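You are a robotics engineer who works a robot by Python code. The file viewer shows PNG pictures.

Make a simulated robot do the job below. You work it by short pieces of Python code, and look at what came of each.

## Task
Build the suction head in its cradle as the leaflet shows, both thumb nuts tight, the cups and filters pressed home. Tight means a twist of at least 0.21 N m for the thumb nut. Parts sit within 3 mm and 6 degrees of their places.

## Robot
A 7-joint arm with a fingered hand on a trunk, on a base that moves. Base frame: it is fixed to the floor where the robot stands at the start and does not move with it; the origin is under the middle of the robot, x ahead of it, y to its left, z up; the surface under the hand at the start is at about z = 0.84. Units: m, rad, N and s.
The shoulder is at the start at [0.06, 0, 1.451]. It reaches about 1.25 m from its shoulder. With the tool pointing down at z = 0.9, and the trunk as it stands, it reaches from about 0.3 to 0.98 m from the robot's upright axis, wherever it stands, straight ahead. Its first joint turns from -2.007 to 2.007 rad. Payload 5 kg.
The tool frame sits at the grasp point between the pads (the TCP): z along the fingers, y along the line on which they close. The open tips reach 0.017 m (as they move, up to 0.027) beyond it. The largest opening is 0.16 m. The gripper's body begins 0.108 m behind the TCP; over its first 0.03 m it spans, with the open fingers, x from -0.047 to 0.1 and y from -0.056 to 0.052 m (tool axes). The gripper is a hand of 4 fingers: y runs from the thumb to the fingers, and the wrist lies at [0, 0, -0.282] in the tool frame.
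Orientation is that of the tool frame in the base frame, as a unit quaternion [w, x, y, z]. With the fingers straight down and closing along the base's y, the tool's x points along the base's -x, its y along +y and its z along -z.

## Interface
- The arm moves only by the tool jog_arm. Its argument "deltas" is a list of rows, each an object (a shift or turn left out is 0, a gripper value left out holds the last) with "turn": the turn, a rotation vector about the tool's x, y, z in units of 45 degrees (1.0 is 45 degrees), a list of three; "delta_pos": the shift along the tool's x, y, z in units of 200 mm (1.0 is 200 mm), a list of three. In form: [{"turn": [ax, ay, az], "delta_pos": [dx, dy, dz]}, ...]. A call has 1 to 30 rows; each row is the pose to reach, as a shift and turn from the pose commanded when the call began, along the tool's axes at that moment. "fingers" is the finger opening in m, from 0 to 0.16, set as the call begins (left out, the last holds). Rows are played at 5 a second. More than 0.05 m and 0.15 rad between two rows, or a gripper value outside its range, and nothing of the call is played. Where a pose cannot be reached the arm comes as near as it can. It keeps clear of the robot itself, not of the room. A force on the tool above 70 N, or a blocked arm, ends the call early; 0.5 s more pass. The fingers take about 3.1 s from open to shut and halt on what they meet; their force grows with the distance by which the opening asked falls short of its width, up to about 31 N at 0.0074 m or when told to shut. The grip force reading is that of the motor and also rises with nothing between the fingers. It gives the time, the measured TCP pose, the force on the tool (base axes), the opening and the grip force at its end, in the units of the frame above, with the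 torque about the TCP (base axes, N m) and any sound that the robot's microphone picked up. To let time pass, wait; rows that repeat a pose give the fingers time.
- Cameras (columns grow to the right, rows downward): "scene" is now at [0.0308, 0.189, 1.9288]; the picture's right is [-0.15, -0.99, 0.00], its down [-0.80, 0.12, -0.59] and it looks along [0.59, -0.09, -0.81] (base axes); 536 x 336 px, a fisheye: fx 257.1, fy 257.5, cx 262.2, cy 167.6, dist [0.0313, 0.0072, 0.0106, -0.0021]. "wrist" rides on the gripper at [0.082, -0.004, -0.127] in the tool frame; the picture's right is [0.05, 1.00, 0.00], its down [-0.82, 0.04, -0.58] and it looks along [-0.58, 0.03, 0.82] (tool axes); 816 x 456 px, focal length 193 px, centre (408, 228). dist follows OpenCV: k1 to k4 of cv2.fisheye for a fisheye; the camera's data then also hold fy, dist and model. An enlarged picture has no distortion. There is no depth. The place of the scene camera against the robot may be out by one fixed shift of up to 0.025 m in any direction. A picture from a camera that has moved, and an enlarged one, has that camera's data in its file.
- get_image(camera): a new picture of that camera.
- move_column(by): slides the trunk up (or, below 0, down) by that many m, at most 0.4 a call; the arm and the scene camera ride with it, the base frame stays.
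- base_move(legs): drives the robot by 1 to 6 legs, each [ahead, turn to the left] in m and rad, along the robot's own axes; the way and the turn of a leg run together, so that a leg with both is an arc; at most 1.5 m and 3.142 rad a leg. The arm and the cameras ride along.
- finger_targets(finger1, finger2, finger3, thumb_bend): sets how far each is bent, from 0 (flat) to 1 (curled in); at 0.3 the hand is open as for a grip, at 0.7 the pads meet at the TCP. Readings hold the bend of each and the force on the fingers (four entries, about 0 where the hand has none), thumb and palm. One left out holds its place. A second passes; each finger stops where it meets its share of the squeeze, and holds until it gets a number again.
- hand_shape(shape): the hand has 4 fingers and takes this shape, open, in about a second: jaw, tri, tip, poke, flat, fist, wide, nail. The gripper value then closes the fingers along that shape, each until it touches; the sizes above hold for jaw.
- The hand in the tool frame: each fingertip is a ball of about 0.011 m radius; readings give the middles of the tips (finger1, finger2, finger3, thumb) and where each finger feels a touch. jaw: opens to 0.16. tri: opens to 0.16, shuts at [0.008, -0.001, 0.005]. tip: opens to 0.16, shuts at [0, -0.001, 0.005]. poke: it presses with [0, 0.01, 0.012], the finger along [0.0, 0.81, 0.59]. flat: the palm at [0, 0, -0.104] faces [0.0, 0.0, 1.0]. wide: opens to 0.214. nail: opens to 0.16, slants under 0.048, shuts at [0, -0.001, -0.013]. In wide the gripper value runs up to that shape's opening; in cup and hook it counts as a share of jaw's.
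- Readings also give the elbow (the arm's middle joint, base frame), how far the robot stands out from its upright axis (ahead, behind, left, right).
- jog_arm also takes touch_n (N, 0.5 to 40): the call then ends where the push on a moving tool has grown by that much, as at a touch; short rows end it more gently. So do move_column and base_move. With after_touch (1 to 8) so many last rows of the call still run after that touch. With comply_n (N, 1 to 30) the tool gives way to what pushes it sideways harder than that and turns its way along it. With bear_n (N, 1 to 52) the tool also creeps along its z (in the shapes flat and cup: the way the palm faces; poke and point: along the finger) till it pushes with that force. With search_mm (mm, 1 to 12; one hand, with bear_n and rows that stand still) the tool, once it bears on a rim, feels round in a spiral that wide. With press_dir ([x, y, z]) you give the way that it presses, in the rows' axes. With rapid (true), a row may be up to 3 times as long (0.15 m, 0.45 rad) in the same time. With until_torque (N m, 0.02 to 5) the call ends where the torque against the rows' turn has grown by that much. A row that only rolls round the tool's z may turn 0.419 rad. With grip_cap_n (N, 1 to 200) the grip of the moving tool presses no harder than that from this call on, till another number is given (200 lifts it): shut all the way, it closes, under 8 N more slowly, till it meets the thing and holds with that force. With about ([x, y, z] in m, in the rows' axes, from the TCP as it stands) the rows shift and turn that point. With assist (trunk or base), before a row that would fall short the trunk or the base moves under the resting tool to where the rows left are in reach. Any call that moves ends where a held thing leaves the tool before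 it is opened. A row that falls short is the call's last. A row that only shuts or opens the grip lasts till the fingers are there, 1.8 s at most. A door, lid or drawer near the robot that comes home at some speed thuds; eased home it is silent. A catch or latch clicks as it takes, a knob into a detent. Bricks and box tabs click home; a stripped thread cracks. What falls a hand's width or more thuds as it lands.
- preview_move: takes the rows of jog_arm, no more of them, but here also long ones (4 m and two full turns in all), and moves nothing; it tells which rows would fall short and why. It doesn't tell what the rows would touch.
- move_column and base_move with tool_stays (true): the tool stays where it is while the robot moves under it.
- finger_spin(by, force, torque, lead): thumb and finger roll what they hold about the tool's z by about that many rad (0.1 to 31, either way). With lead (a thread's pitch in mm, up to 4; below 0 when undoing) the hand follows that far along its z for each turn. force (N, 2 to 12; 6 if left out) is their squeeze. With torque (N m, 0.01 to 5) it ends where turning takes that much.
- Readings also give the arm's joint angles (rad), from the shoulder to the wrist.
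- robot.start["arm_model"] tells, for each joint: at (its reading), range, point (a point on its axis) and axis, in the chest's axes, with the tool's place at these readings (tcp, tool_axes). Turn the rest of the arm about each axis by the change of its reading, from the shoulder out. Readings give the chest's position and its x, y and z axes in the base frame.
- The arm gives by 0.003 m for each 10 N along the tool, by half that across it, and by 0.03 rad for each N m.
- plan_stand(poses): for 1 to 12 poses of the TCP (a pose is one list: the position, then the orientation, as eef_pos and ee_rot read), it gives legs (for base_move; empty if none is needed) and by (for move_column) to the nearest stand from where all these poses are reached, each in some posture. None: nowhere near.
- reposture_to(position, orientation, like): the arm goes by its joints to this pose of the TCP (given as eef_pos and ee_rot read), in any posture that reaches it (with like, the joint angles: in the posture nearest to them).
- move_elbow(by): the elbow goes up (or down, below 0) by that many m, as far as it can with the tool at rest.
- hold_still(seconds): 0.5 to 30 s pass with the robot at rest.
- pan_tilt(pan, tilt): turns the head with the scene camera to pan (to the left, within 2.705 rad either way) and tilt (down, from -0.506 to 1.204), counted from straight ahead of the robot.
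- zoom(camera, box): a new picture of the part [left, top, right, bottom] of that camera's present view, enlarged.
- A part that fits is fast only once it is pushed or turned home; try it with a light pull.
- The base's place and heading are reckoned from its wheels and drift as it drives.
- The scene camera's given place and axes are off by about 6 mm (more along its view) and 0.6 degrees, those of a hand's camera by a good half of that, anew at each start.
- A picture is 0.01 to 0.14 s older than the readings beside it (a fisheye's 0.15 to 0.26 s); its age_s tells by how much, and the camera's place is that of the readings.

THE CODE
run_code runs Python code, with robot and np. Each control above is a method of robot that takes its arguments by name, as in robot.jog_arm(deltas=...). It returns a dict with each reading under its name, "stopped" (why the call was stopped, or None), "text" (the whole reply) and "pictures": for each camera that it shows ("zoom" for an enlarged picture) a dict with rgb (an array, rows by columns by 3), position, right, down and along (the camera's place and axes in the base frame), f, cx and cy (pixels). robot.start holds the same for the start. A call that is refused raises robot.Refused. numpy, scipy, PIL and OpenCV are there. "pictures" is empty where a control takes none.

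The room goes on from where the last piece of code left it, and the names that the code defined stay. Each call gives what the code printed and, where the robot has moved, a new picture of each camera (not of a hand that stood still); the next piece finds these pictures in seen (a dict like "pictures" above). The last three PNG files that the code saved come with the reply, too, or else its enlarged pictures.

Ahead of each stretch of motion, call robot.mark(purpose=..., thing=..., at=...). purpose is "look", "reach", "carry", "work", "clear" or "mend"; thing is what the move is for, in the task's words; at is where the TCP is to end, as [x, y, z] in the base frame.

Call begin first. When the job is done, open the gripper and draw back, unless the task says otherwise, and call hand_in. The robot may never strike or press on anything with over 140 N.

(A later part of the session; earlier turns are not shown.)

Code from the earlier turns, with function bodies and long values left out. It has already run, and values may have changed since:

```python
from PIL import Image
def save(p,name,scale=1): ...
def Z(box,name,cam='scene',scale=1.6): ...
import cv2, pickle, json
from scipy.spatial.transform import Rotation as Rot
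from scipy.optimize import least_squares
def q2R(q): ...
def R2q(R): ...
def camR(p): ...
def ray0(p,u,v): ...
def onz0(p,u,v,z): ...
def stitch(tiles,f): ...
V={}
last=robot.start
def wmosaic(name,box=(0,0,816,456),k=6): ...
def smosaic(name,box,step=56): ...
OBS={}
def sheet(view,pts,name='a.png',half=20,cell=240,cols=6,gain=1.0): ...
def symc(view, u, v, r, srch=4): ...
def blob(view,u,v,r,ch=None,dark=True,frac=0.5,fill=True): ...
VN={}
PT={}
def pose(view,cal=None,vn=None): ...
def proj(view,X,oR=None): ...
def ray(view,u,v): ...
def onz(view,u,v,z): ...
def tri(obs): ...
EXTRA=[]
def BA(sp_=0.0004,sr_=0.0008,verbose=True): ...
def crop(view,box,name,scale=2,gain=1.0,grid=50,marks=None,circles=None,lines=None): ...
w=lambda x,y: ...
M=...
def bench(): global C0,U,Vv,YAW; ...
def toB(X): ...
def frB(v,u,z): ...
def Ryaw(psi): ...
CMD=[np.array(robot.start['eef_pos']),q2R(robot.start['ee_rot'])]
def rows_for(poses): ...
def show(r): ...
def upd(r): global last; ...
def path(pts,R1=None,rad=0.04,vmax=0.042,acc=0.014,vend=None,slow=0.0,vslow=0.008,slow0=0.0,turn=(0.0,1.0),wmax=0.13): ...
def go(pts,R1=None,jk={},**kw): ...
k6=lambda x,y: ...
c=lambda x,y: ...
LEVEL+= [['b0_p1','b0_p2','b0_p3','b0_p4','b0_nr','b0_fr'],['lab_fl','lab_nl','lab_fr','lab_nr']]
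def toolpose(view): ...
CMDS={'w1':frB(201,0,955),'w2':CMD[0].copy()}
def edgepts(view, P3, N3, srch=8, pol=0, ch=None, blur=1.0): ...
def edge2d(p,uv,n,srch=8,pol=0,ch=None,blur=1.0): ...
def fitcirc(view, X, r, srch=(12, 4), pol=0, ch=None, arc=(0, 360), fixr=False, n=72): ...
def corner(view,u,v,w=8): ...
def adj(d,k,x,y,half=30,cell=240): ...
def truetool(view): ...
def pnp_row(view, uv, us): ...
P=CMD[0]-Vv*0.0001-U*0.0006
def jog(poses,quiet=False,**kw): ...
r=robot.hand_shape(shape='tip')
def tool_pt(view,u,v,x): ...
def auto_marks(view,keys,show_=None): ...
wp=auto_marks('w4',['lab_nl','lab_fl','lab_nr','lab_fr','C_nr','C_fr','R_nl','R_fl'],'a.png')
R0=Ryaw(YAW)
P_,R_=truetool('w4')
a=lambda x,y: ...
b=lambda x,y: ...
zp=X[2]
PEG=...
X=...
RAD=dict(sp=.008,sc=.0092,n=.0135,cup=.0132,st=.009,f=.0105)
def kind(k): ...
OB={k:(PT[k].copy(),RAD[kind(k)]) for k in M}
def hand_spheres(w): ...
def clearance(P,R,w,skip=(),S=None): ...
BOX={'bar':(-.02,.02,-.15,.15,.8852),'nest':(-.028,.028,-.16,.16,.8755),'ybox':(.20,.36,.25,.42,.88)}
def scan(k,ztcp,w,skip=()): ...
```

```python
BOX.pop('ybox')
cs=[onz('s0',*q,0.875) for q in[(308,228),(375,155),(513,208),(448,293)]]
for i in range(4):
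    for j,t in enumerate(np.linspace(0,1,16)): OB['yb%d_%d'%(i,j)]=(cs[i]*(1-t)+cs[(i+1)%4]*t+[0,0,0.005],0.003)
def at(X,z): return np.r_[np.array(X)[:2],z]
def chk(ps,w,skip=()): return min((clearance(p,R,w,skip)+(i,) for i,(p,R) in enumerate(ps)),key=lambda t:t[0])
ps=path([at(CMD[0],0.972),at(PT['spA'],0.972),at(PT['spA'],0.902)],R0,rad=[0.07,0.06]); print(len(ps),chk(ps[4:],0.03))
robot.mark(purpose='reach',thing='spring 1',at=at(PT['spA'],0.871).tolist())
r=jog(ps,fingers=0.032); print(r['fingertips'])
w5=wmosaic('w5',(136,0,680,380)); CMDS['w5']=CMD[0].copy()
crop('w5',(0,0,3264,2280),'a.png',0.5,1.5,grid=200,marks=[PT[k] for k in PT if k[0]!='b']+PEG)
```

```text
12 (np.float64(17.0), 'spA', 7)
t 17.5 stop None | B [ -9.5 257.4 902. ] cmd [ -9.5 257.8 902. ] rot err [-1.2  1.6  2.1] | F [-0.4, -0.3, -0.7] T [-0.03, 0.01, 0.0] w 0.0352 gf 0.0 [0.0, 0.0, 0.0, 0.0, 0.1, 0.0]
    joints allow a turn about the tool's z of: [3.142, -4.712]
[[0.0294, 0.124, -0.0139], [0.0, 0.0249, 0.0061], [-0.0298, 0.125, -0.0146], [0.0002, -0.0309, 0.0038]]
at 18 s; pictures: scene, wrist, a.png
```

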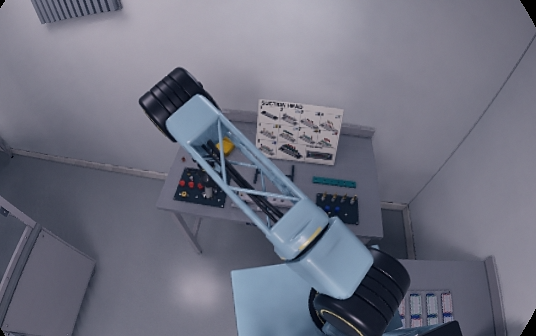

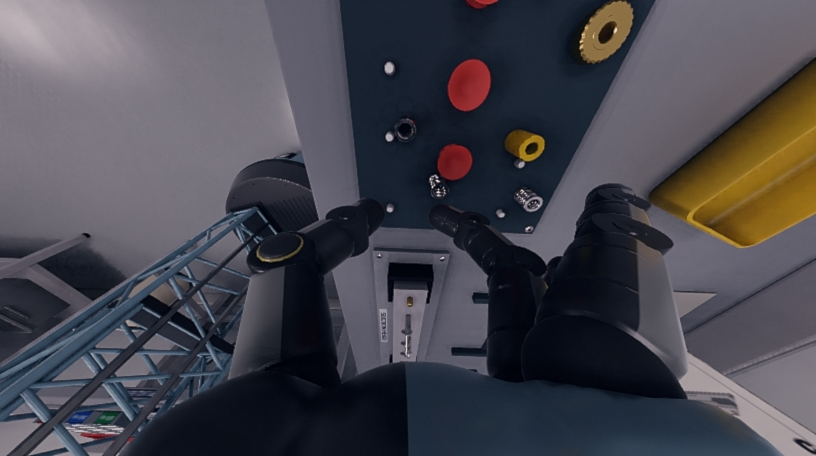

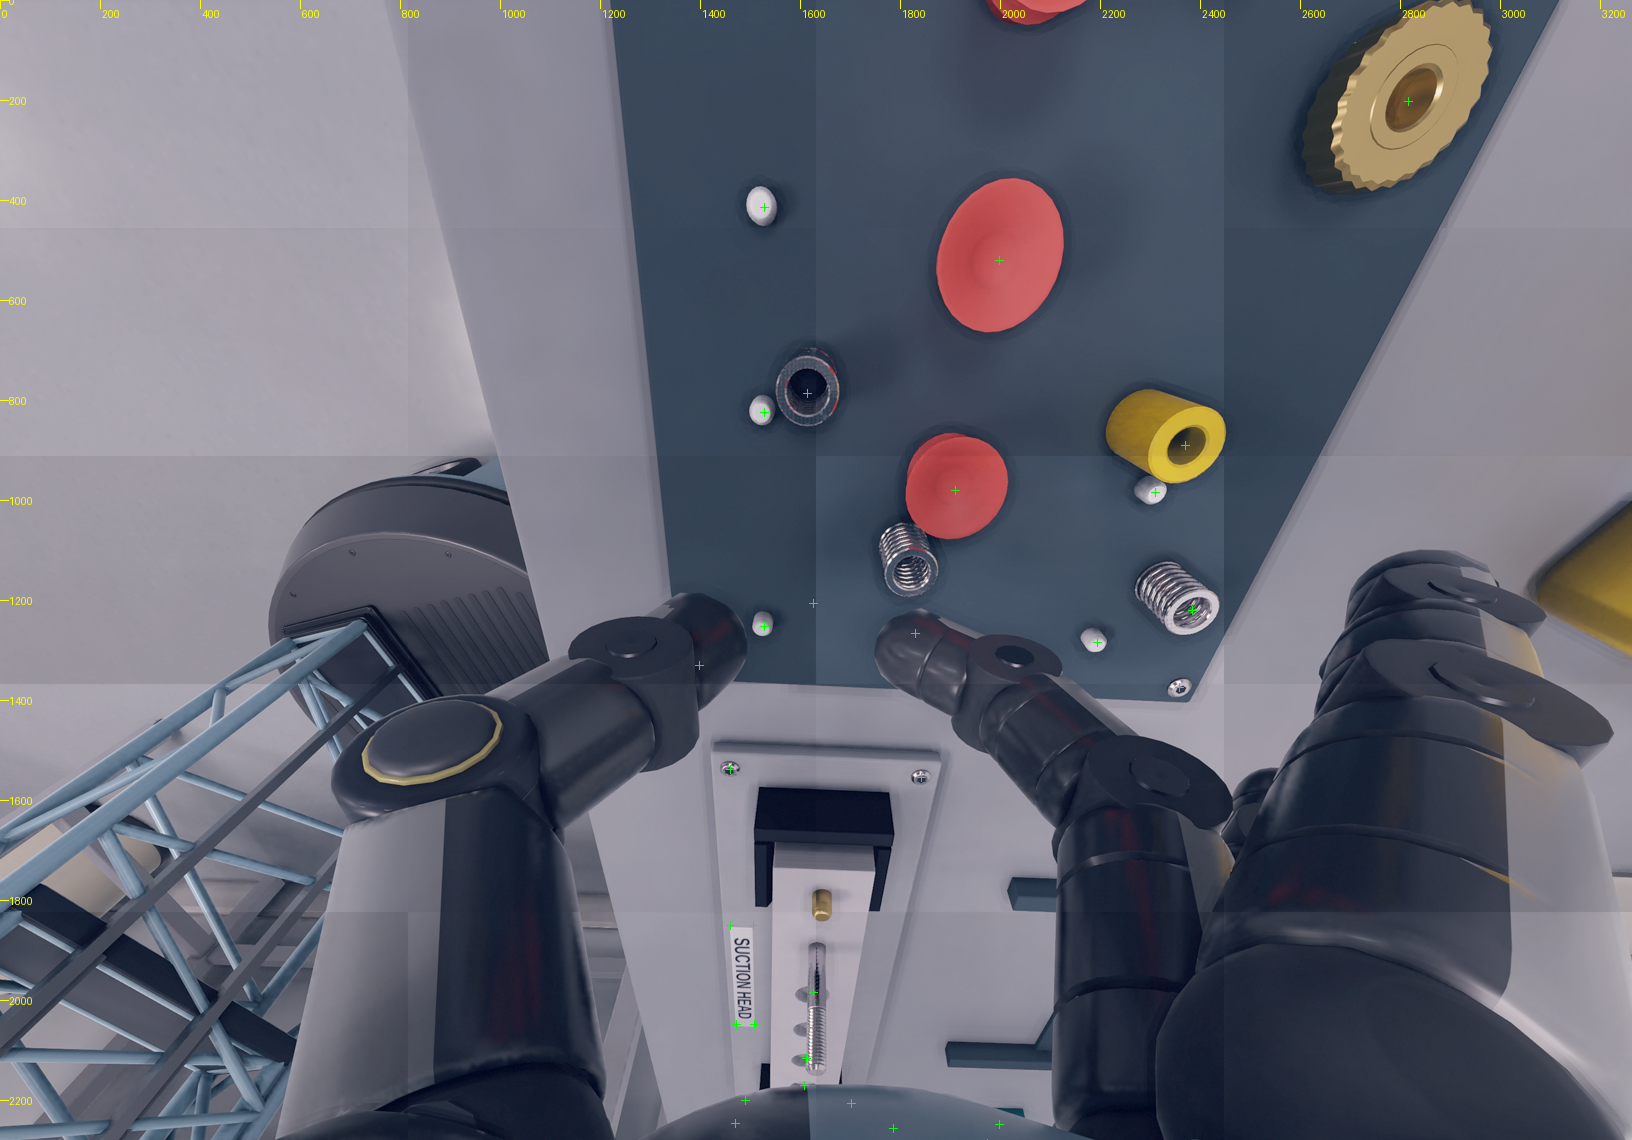

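```python
import os,glob
fs=sorted(glob.glob('*scene*.png')); print(fs)
ims=[Image.open(f).convert('RGB').crop((170,160,240,212)).resize((490,364),Image.BICUBIC) for f in fs[-6:]]
o=Image.new('RGB',(490*3,364*2))
for i,im in enumerate(ims): o.paste(im,((i%3)*490,(i//3)*364))
o.save('a.png')
Z([172,164,232,210],'b.png',scale=2)
crop('w5',(1450,650,2150,1350),'c.png',1.6,1.5,grid=100)
print(toB(onz('w5',1823,1142,0.871)),toB(onz('w5',1615,782,0.871)))
print(last['text'])
```

```text
[]
[ 18.7 270.3 871. ] [-13.8 316.3 871. ]
t: 17.5
eef_pos: [0.6571, 0.3092, 0.902]
ee_rot: [0.0, 0.804, 0.594, -0.001]
contact_force: [-0.4, -0.3, -0.7]
torque: [-0.03, 0.01, 0.0]
gripper_width: 0.0352
gripper_force: 0.0
shape: tip
bend: [0.02, 0.63, 0.01, 0.6]
finger forces: [0.0, 0.0, 0.0, 0.0, 0.1, 0.0]
fingertips: [[0.0294, 0.124, -0.0139], [0.0, 0.0249, 0.0061], [-0.0298, 0.125, -0.0146], [0.0002, -0.0309, 0.0038]]
joint angles: [-0.693, 1.208, -0.291, 1.621, 0.71, 0.426, 0.22]
elbow: [0.4387, 0.2991, 1.5878]
joints allow a turn about the tool's z of: [3.142, -4.712]
trunk travel left (down, up): [-0.806, 0.184]
robot x, y, heading: [0.0029, -0.0007, -0.004]
stands out: [0.803, 0.31, 0.415, 0.35]
chest position: [-0.0006, 0.0022, 1.4502]
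chest axes: [[1.0, 0.0001, 0.0001], [-0.0001, 1.0, -0.0003], [-0.0001, 0.0003, 1.0]]
head pan, tilt: [-0.154, 0.935]
at 18 s; pictures: a.png, b.png, c.png
```

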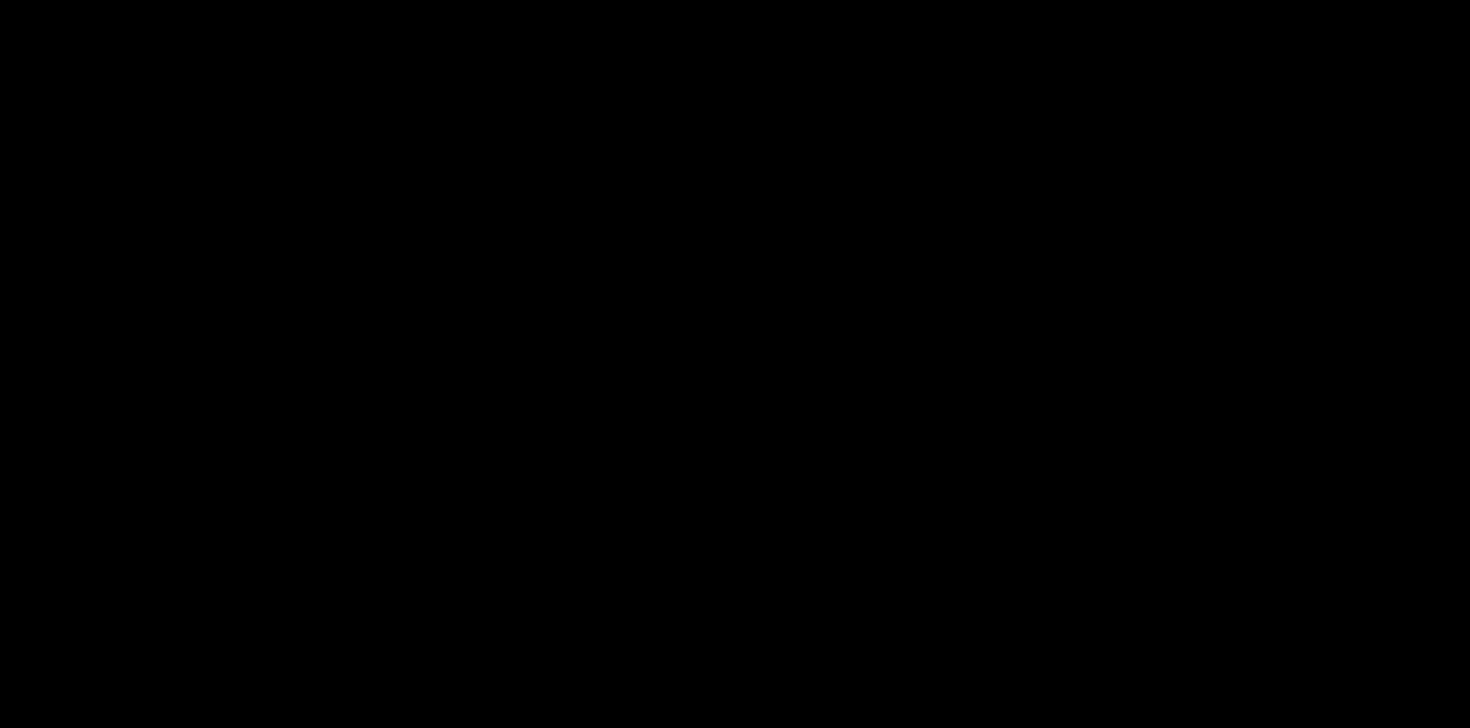

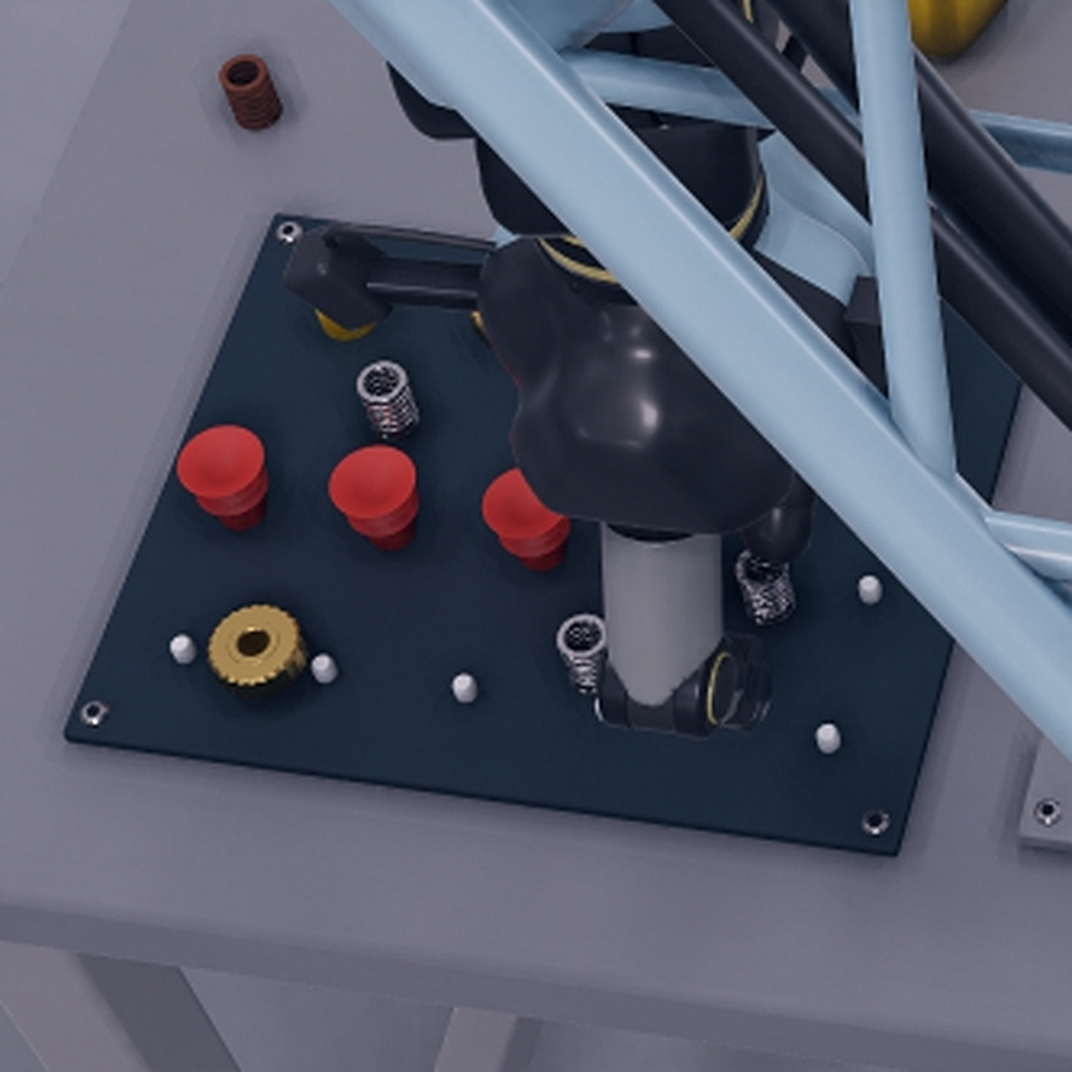

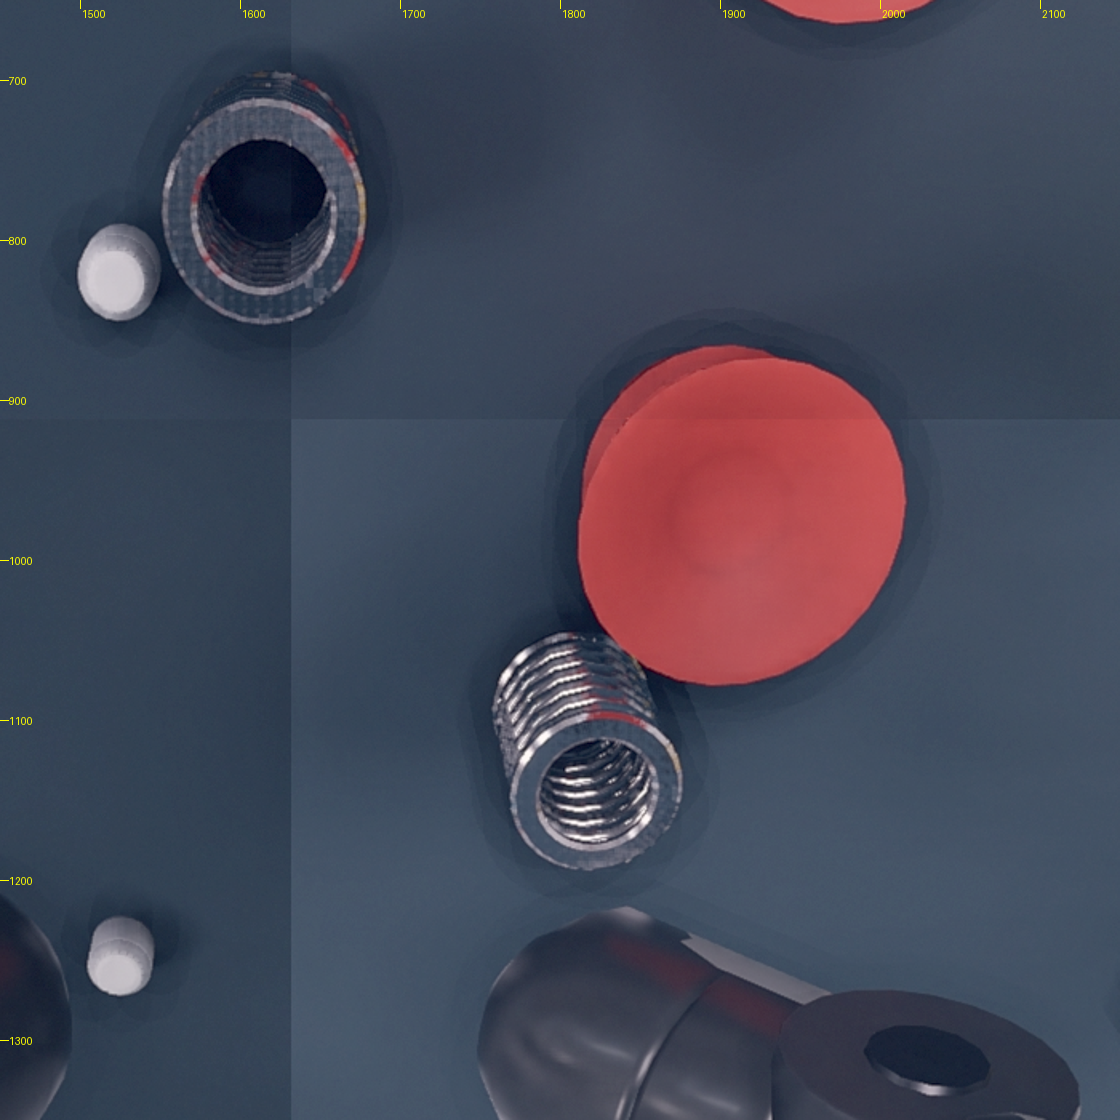

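```python
wp=auto_marks('w5',['lab_nl','lab_fl','lab_nr','lab_fr','C_nl','C_fl','L_fr'],'a.png')
for k,v in wp.items(): OBS['w5',k]=v
for k in('cup1','cup2'):
    X,rr,q=fitcirc('w5',PT[k],0.013,srch=(8,3),ch=(1,-0.5,-0.5),pol=-1); OBS['w5',k]=tuple(proj('w5',X)); print(k,toB(X),rr,q)
    X,rr,q=fitcirc('w0',PT[k],0.013,srch=(4,3),ch=(1,0,0),pol=-1); OBS['w0',k]=tuple(proj('w0',X)); OBS['s0',k]=M[k][0]
X,rr,q=fitcirc('w5',PT['sc1'],0.0045,srch=(8,3),pol=1); OBS['w5','sc1']=tuple(proj('w5',X)); OBS['s0','sc1'],OBS['w0','sc1']=M['sc1']; print('sc1',toB(X),rr,q)
X,rr,q=fitcirc('w5',PT['n2'],0.0045,srch=(12,3)); print('n2',toB(X),rr,q)
BA(sp_=0.0008,sr_=0.002); bench(); R0=Ryaw(YAW)
for k,(s,ww) in M.items():
    if k not in('cup1','cup2','sc1'): PT[k]=tri({'s0':s,'w0':ww})[0] if ww else onz('s0',*s,PT['spA'][2])
zs=PT['spB'][2]; print(zs)
for k,X0 in(('spA',onz('w5',1823,1143,zs)),('spB',PT['spB']),('spD',PT['spD'])):
    X,rr,q=fitcirc('w5',X0,0.0078,srch=(5,3)); print(k,toB(X0),toB(X),rr,q); PT[k]=X
for k in M: OB[k]=(PT[k].copy(),RAD[kind(k)])
P_,R_=truetool('w5'); print(toB(P_),toB(CMD[0]),Rot.from_matrix(R_@R0.T).as_rotvec()*1000)
print([(a,)+clearance(at(PT['spA'],0.871),Ryaw(YAW+np.radians(a)),0.03,skip=('spA',)) for a in range(-40,11,5)])
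crop('w5',(1450,650,2500,1350),'c.png',1.4,1.5,grid=100,circles=[(PT[k]-[0,0,h],0.0078) for k in('spA','spB','spD') for h in(0,0.022)]+[(PT['sc1']-[0,0,h],0.009) for h in(0,0.028)])
```

```text
cup1 [ 25.9 296.  877.4] 0.013097708087595061 0.967741935483871
cup2 [ 25.9 344.3 877.4] 0.013101855415374819 0.9861111111111112
sc1 [ 81.2 309.6 876.5] 0.0044800925127035885 1.0
n2 [105.4 374.8 865.2] 0.00448413250325405 0.8714285714285714
cost 15.084750382564039
wrist [ 0.0173  1.5945  0.8539  4.9279 -6.3137 -1.3332] sd [0.8383 1.8294 2.4641 1.0157 1.6919 2.0514]
scene [-4.6649  6.9159 15.4644 -4.9844  4.9153 -6.6887] sd [2.4687 2.641  2.9715 2.3914 2.6203 2.6551]
s0 vn [ 0.0097  0.0118 -0.0429 -0.4161  0.3669  0.1367] rms 0.16 worst P3 0.3
w0 vn [ 0.0504  0.0478  0.7777 -0.3132  0.1994 -1.1067] rms 0.22 worst lab_fl 0.5
w1 vn [ 0.5755  1.1054 -0.0166  1.2677  0.5654  0.9745] rms 0.18 worst lab_fl 0.3
w2 vn [-0.7556 -0.4601 -0.0735 -0.4671 -0.2123  0.1331] rms 0.18 worst lab_fl 0.3
w3 vn [-0.3684 -0.3974 -0.4751  0.6229  0.5536 -0.5568] rms 0.13 worst lab_fl 0.2
w4 vn [ 0.2776  0.0428  0.54   -1.0689 -0.8786  0.0689] rms 0.17 worst lab_nl 0.3
w5 vn [ 0.1681 -0.1851 -0.7169  0.2794  0.3444  0.1432] rms 0.20 worst lab_fl 0.4
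0.8709535469292252
spA [ 19.  270.4 871. ] [ 19. 270. 871.] 0.00782582944358884 0.9402985074626866
spB [-13.7 315.7 871. ] [-13.4 316.1 871. ] 0.007813327170898339 1.0
spD [106.4 261.9 871.1] [106.  261.7 871.1] 0.007800241571473502 0.8055555555555556
[ -7.6 259.  901.5] [ -9.2 257.9 902. ] [0.6734 3.5786 2.0009]
[(-40, np.float64(1.0), 'cup1'), (-35, np.float64(2.8), 'cup1'), (-30, np.float64(4.5), 'cup1'), (-25, np.float64(6.1), 'cup1'), (-20, np.float64(7.7), 'cup1'), (-15, np.float64(9.2), 'cup1'), (-10, np.float64(8.3), 'cup1'), (-5, np.float64(6.8), 'cup1'), (0, np.float64(5.3), 'cup1'), (5, np.float64(3.6), 'cup1'), (10, np.float64(2.0), 'cup1')]
at 18 s; pictures: a.png, c.png
```

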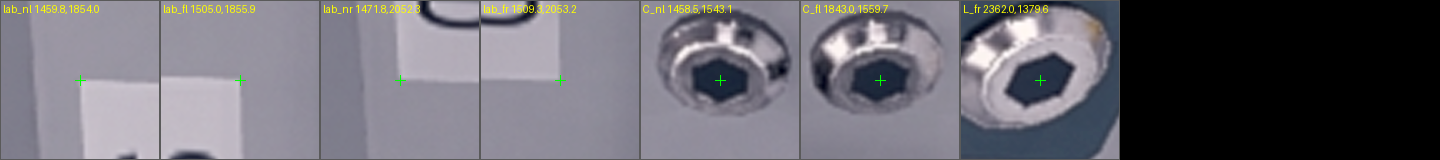

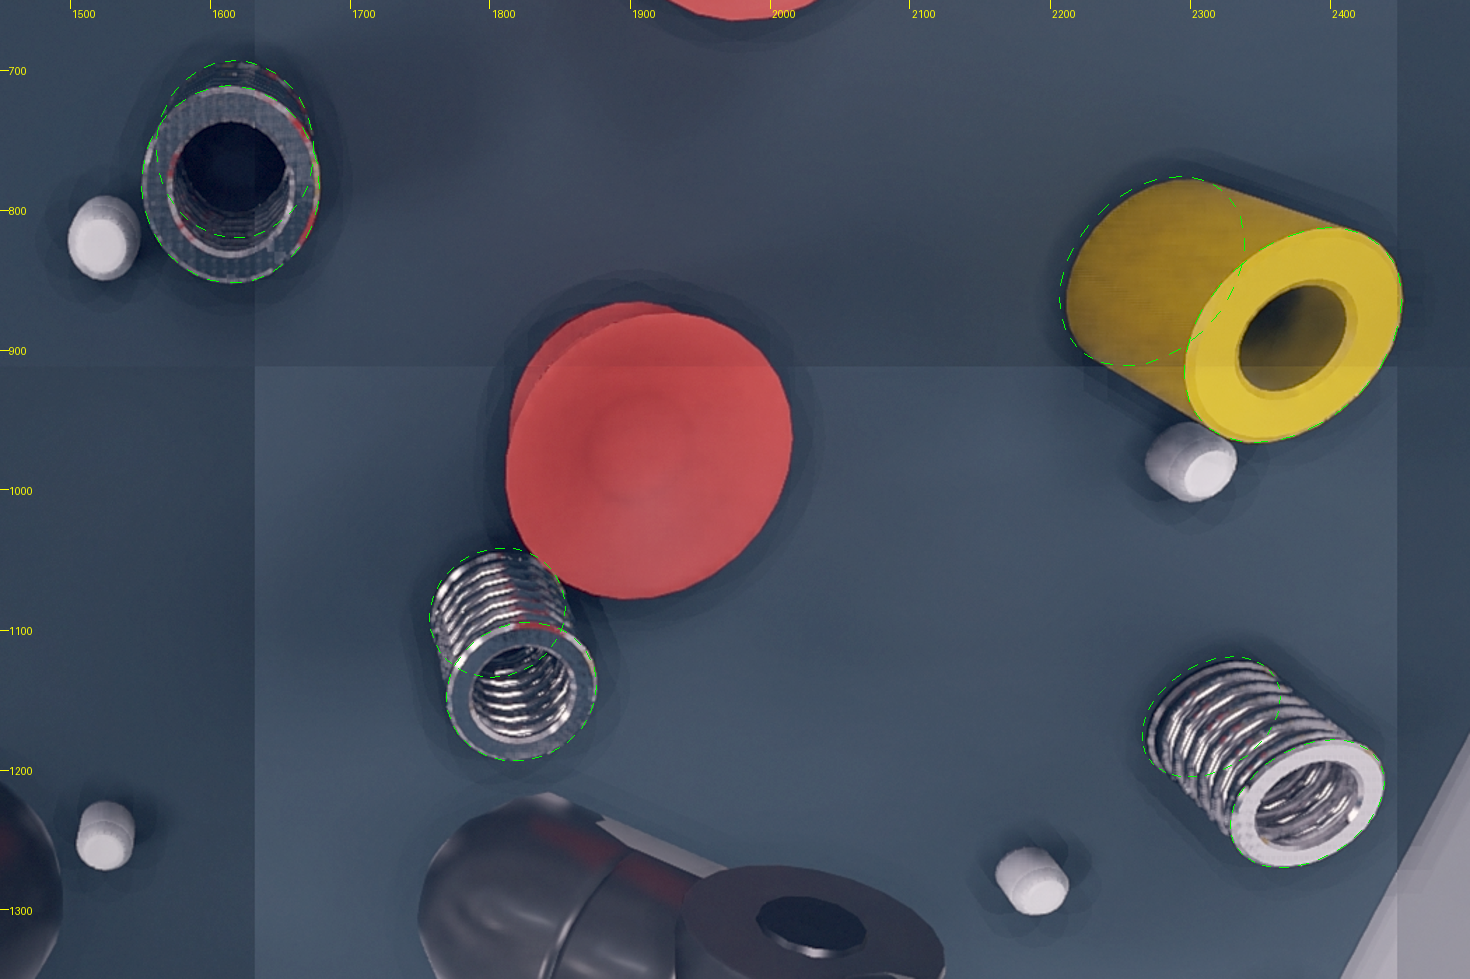

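```python
Rg=Ryaw(YAW+np.radians(-15)); g=at(PT['spA'],0.8718)
ps=path([at(g,0.902),g],Rg,rad=0.02,vmax=0.02,acc=0.008,turn=(0,0.6)); print(len(ps),chk(ps,0.032,('spA',)),chk(ps,0.032))
robot.mark(purpose='reach',thing='spring 1',at=g.tolist())
r=jog(ps)
r=jog([(g,Rg)],fingers=0.0,grip_cap_n=8); print(r['fingertips'])
def wz(name,box=(340,152,476,304)):
    q=wmosaic(name,box); CMDS[name]=CMD[0].copy(); return q
wz('w6'); crop('w6',(0,0,816,912),'a.png',1.3,1.5,grid=100,circles=[(PT['spA']-[0,0,h],0.0078) for h in(0,0.021)])
```

```text
5 (np.float64(9.8), 'cup1', 3) (np.float64(2.5), 'spA', 3)
t 19.0 stop None | B [ 19.8 269.3 871.4] cmd [ 19.  270.  871.8] rot err [ 0.2 -4.5  3.9] | F [0.8, 0.3, 0.1] T [-0.01, 0.0, -0.02] w 0.034 gf 0.0 [0.1, 0.0, 0.0, 0.0, 0.0, 0.1]
    joints allow a turn about the tool's z of: [2.793, -4.712]
t 21.0 stop None | B [ 19.9 269.2 871.4] cmd [ 19.  270.  871.8] rot err [ 0.2 -4.5  5.7] | F [-0.5, 0.9, 0.1] T [-0.02, 0.02, 0.0] w 0.014 gf 8.5 [0.0, 5.9, 0.0, 0.0, 5.9, 0.0]
    mean force: [0.11, -0.01, 0.12]
    touch: [-, [-0.0004, 0.0061, 0.005], -, [0.0001, -0.0077, 0.0051]]
    joints allow a turn about the tool's z of: [2.793, -4.712]
[[0.0298, 0.1141, -0.006], [-0.0001, 0.0143, 0.0051], [-0.0301, 0.1143, -0.0057], [0.0001, -0.019, 0.0033]]
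at 21 s; pictures: scene, wrist, a.png
```

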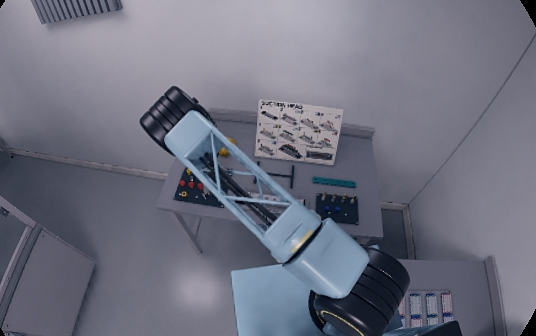

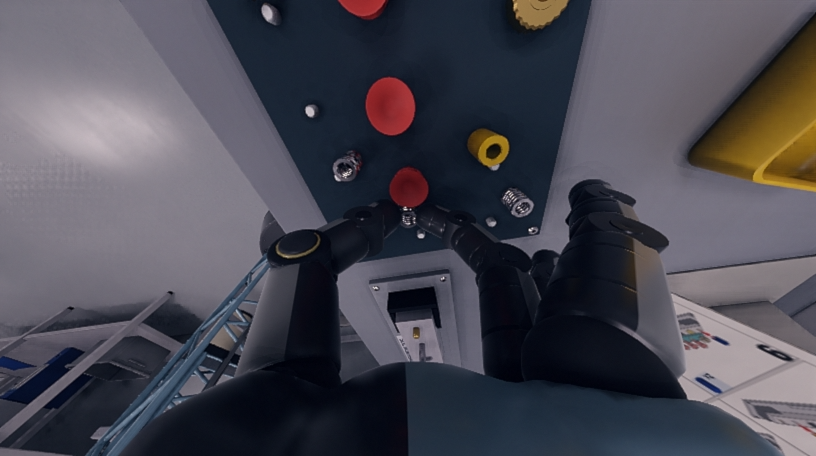

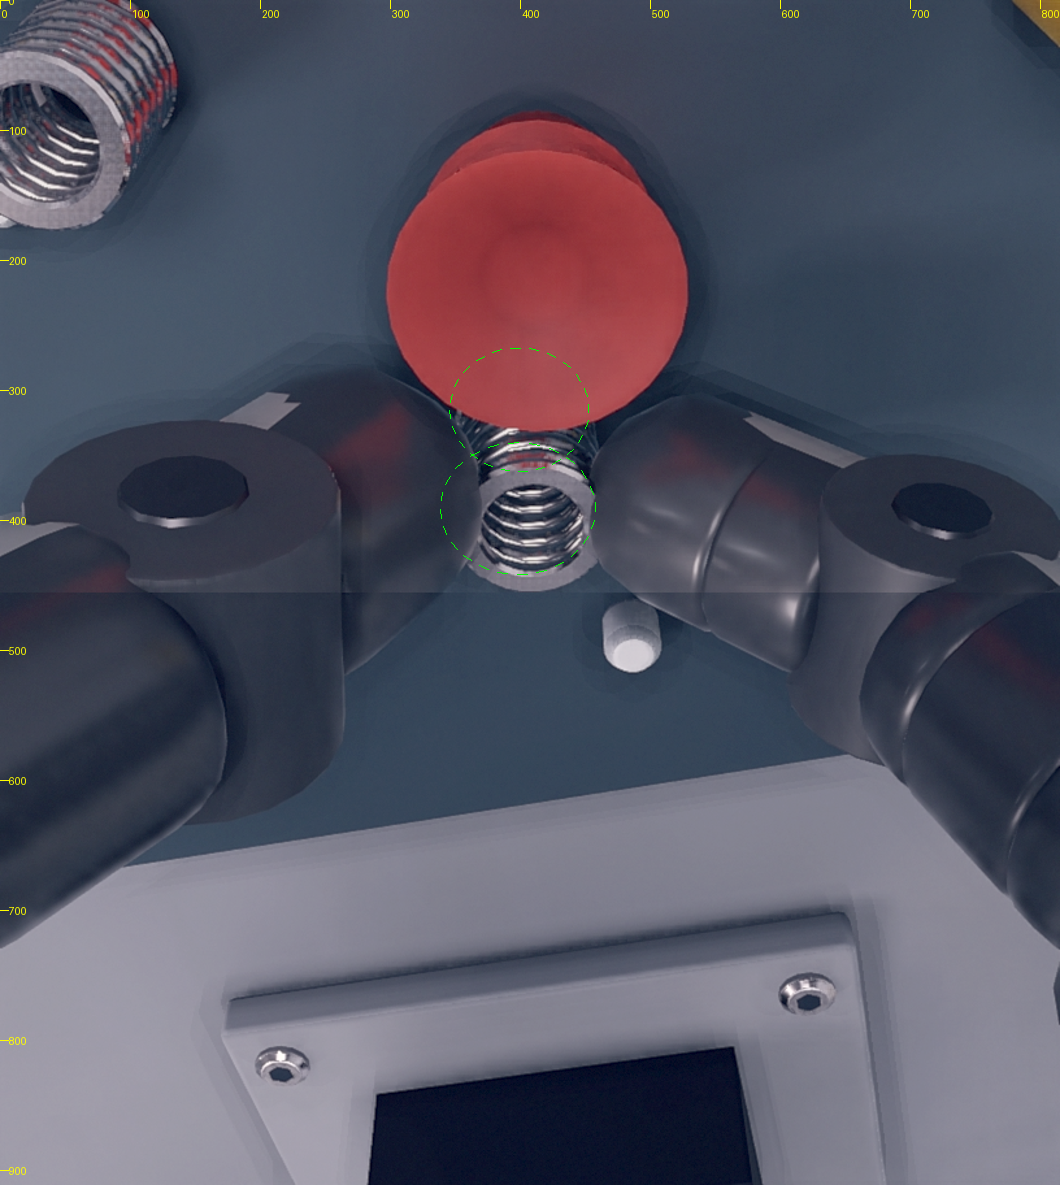

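```python
def hand_spheres(w):
    S=[]
    def cap(a,b,ra,rb,n=7):
        for t in np.linspace(0,1,n): S.append(np.r_[np.array(a)*(1-t)+np.array(b)*t,ra*(1-t)+rb*t])
    for ww in (w,w-0.012):
        y=ww/2+0.009; cap([0,y,.006],[0,y+.019,-.017],.011,.0145); cap([0,y+.019,-.017],[0,y+.033,-.055],.0145,.018)
        y=-(ww/2+0.0135); cap([0,y,.004],[0,y-.011,-.022],.0125,.017); cap([0,y-.011,-.022],[0,y-.033,-.056],.017,.02)
    for x in(.03,-.03):
        cap([x,.124,-.014],[x,.075,-.07],.011,.016); cap([x,.112,-.005],[x,.075,-.07],.011,.016)
    return np.array(S)
def snap(name,box=(272,0,544,380),extra=((340,172,476,248),)):
    full=robot.get_image(camera='wrist')['pictures']['wrist']['rgb'].astype(float); T=[]
    tiles=[(l,t,l+136,t+76) for t in range(box[1],box[3],76) for l in range(box[0],box[2],136)]+list(extra)
    for b_ in tiles:
        p=dict(robot.zoom(camera='wrist',box=list(b_))['pictures']['zoom']); im=p['rgb'].astype(float)
        g=full[b_[1]:b_[3],b_[0]:b_[2]].mean((0,1))/im.mean((0,1)); p['rgb']=np.clip(im*g,0,255).astype(np.uint8); T.append(p)
    q=stitch(T,T[0]['f']); q.update(cam='wrist',P=np.array(last['eef_pos']),R=q2R(last['ee_rot']),tips=np.array(last['fingertips']),cmdR=CMD[1].copy()); V[name]=q; CMDS[name]=CMD[0].copy(); return q
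OB.pop('spA')
h=at(PT['p4'],0.913)
ps=path([at(g,0.975),at(h,0.975),h],R0,rad=[0.06,0.04],vmax=0.038,acc=0.010,slow0=0.006,turn=(0.15,0.8)); print(len(ps),chk(ps[1:],0.02))
print([(toB(p)[1],toB(p)[2]) for p,_ in ps])
robot.mark(purpose='carry',thing='spring 1',at=at(h,0.903).tolist())
r=jog(ps)
snap('w7'); crop('w7',(300,700,1300,1800),'a.png',1.2,1.4,grid=100,circles=[(PT['p%d'%i],0.0084) for i in(1,2,3,4)])
```

```text
16 (np.float64(7.4), 'cup1', 0)
[(np.float64(270.0), np.float64(877.8)), (np.float64(270.0), np.float64(890.7)), (np.float64(270.0), np.float64(913.0)), (np.float64(265.1), np.float64(944.2)), (np.float64(240.0), np.float64(969.8)), (np.float64(203.8), np.float64(975.0)), (np.float64(166.9), np.float64(975.0)), (np.float64(130.0), np.float64(975.0)), (np.float64(93.1), np.float64(975.0)), (np.float64(56.3), np.float64(975.0)), (np.float64(19.4), np.float64(975.0)), (np.float64(-17.5), np.float64(974.9)), (np.float64(-47.3), np.float64(960.2)), (np.float64(-53.5), np.float64(935.8)), (np.float64(-53.5), np.float64(919.7)), (np.float64(-53.5), np.float64(913.0))]
t 24.7 stop None | B [  1.6 -55.4 912.8] cmd [  0.5 -53.5 913. ] rot err [ 2.8 -0.4  0.3] | F [-0.6, 0.8, 0.0] T [0.01, 0.0, 0.0] w 0.0142 gf 7.2 [0.0, 5.6, 0.0, 0.0, 5.6, 0.0]
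    touch: [-, [0.0, 0.006, 0.0053], -, [-0.0002, -0.0085, 0.0047]]
    joints allow a turn about the tool's z of: [4.014, -6.109]
at 25 s; pictures: scene, wrist, a.png
```

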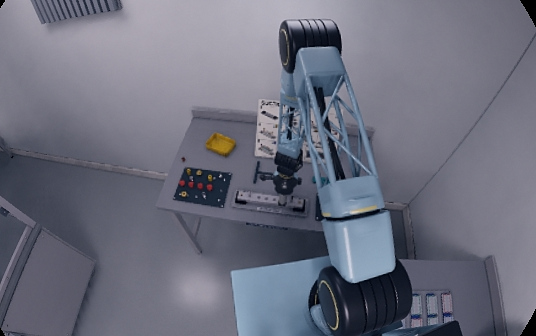

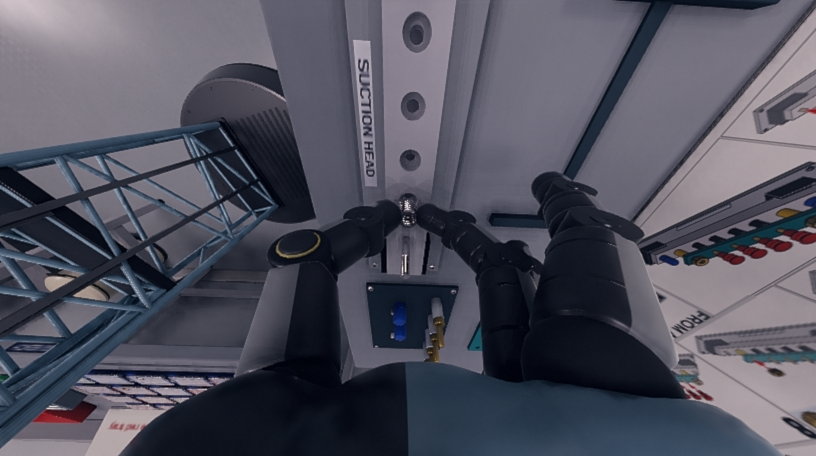

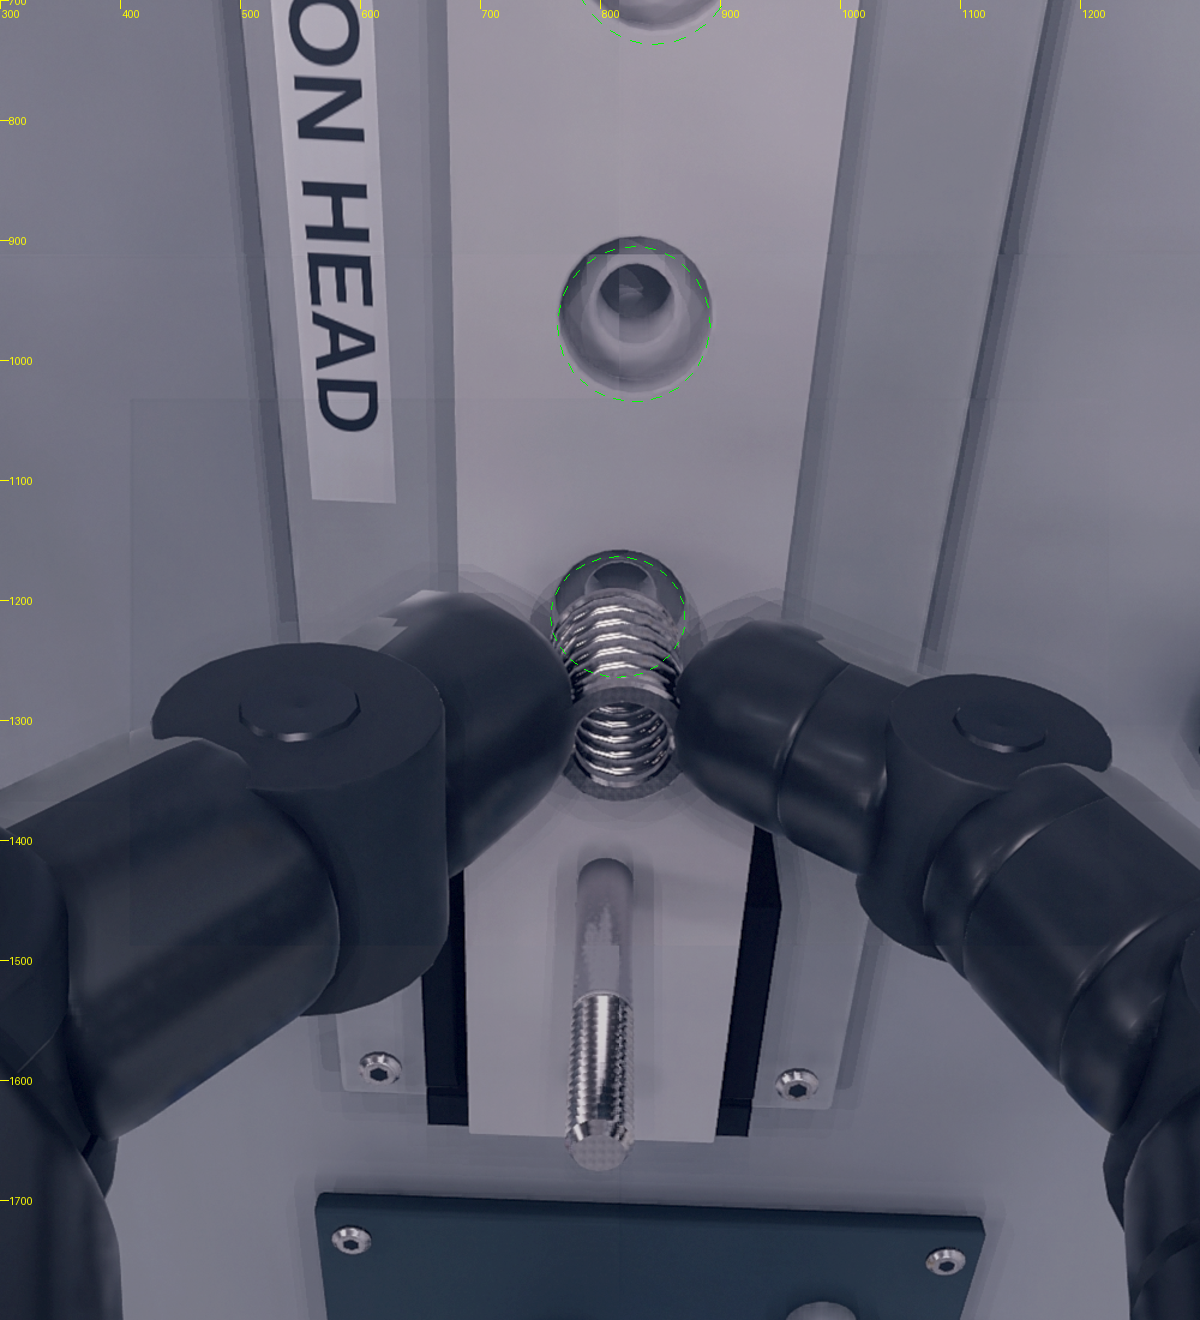

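```python
def locate(view,keys,circs=(),show_=None,obs=None):
    ob=auto_marks(view,[k for k in keys if inview(view,PT[k])],show_)
    for k,r_,kw in circs:
        if inview(view,PT[k],70):
            X,rr,q=fitcirc(view,PT[k],r_,**dict(dict(srch=(16,5,3)),**kw))
            if q>0.6 and abs(rr-r_)<0.0004: ob[k]=tuple(proj(view,X))
    ob.update(obs or {})
    ks=list(ob); P=np.array([PT[k] for k in ks]); uv=np.array([ob[k] for k in ks])
    f=lambda x:np.r_[((proj(view,P,pose(view,None,x))-uv)/0.5).ravel(),x[:3]/0.0008,x[3:]/0.0015]
    s=least_squares(f,np.zeros(6),loss='soft_l1',x_scale=1e-3); s=least_squares(f,s.x,loss='cauchy',f_scale=1.5,x_scale=1e-3); VN[view]=s.x
    e=np.linalg.norm(proj(view,P)-uv,axis=1); P_,R_=truetool(view)
    print(view,'marks',{k:round(float(x),1) for k,x in zip(ks,e)},'| tool-cmd',toB(P_-CMDS[view]+C0),np.round(Rot.from_matrix(R_@V[view]['cmdR'].T).as_rotvec()*1000,1))
    return ob
def inview(view,X,m=35):
    o,R=pose(view)
    if (X-o)@R[:,2]<0.03: return False
    u,v=proj(view,X); H,W=V[view]['rgb'].shape[:2]; return m<u<W-m and m<v<min(H-m,2150)
CR=['lab_nl','lab_fl','lab_nr','lab_fr','C_nr','C_fr','C_nl','C_fl','R_nl','R_fl','R_nr','R_fr','L_nr','L_fr','L_nl','L_fl']
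def axisR(t): return Rot.from_rotvec([t[0],t[1],0]).as_matrix()
def fitpart(view,top,feats,zsig=0.0004,tilt0=(0,0),srch=(9,5,3,2),draw=None,box=None,tsig=0.1,scale=3):
    """top: first guess of the top's middle. feats: ('c',depth below top,r,a0,a1,kw) arcs (0 deg = toward the camera); ('s',d0,d1,r,side,kw) outlines"""
    x=np.r_[top,tilt0]; o,_=pose(view); ex=o-top; ex[2]=0; ex/=np.linalg.norm(ex); ey=np.cross([0,0,1.],ex); z0=top[2]
    def pts(x,f):
        Rm=axisR(x[3:])
        if f[0]=='c':
            a=np.radians(np.arange(f[3],f[4]+1,4.)); N=(np.outer(np.cos(a),ex)+np.outer(np.sin(a),ey))@Rm.T
            return x[:3]-Rm[:,2]*f[1]+f[2]*N,N
        d=np.linspace(f[1],f[2],16); A=x[:3]-np.outer(d,Rm[:,2]); w=o-x[:3]; w=w-Rm[:,2]*(w@Rm[:,2]); D=np.linalg.norm(w); w/=D
        ca=f[3]/D; n=w*ca+f[4]*np.cross(Rm[:,2],w)*np.sqrt(1-ca*ca); return A+f[3]*n,np.tile(n,(16,1))
    for s in srch:
        E=[]
        for f in feats:
            P,N=pts(x,f); uv=proj(view,P); t=np.gradient(uv,axis=0); n=np.c_[t[:,1],-t[:,0]]; n/=np.linalg.norm(n,axis=1)[:,None]
            n*=np.sign(((proj(view,P+1e-4*N)-uv)*n).sum(1))[:,None]
            E.append(edge2d(V[view],uv,n,s,**(f[5] if len(f)>5 else {})))
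        def res(x): return np.concatenate([((proj(view,pts(x,f)[0])-e)*n).sum(1)/0.7 for f,(e,n,g) in zip(feats,E)]+[np.full(8,(x[2]-z0)/zsig),(x[3:]-tilt0)/tsig])
        sol=least_squares(res,x,loss='cauchy',x_scale=[1e-3]*3+[0.03]*2); x=sol.x
    ax=axisR(x[3:])[:,2]
    print('top',toB(x[:3]),'lean of axis (away,left) deg',np.round(np.degrees([ax@Vv,ax@U]),1),'inliers %.2f'%np.mean(np.abs(sol.fun[:-10])<1.5))
    if draw:
        allp=np.vstack([proj(view,pts(x,f)[0]) for f in feats]); c=(allp.min(0)+allp.max(0))/2; hh=max((allp.max(0)-allp.min(0)).max()/2+50,150)
        box=box or (c[0]-hh,c[1]-hh,c[0]+hh,c[1]+hh)
        L=[]
        for f in feats:
            P=pts(x,f)[0]; L+=[P[i:i+2] for i in range(0,len(P)-1,2)]
        crop(view,box,draw,min(scale,900/(2*hh)),1.5,grid=50,lines=L)
    return x[:3],ax
POCK=[('p%d'%i,0.00837,dict(pol=1)) for i in(1,2,3)]
locate('w7',CR,POCK,'b.png')
SPR=[('c',0,.0078,-40,40),('c',0,.0078,135,225),('c',0,.0052,-50,50),('c',0,.0052,120,240),('c',.0205,.0078,-62,62)]
Pt,Rt=truetool('w7')
top,ax=fitpart('w7',Pt+Rt@np.array([0,-0.0008,0.0005]),SPR,draw='a.png')
bot=top-ax*0.021; print(toB(bot),toB(PT['p4']),Rt.T@(top-Pt))
```

```text
w7 marks {'lab_nl': 12.4, 'lab_fl': 16.6, 'lab_nr': 0.3, 'lab_fr': 0.3, 'C_nr': 0.1, 'C_fr': 0.1, 'R_nl': 0.2, 'R_fl': 0.2, 'R_nr': 0.3, 'R_fr': 15.3, 'p1': 0.4, 'p2': 0.3, 'p3': 0.2} | tool-cmd [ 0.8 -0.6 -0.1] [ 3.8  2.1 -1.1]
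top [  0.3 -53.6 912.2] lean of axis (away,left) deg [0.4 4.3] inliers 0.53
[  0.1 -55.2 891.3] [  0.5 -53.5 885.3] [ 0.0005 -0.001   0.0007]
at 25 s; pictures: b.png, a.png
```

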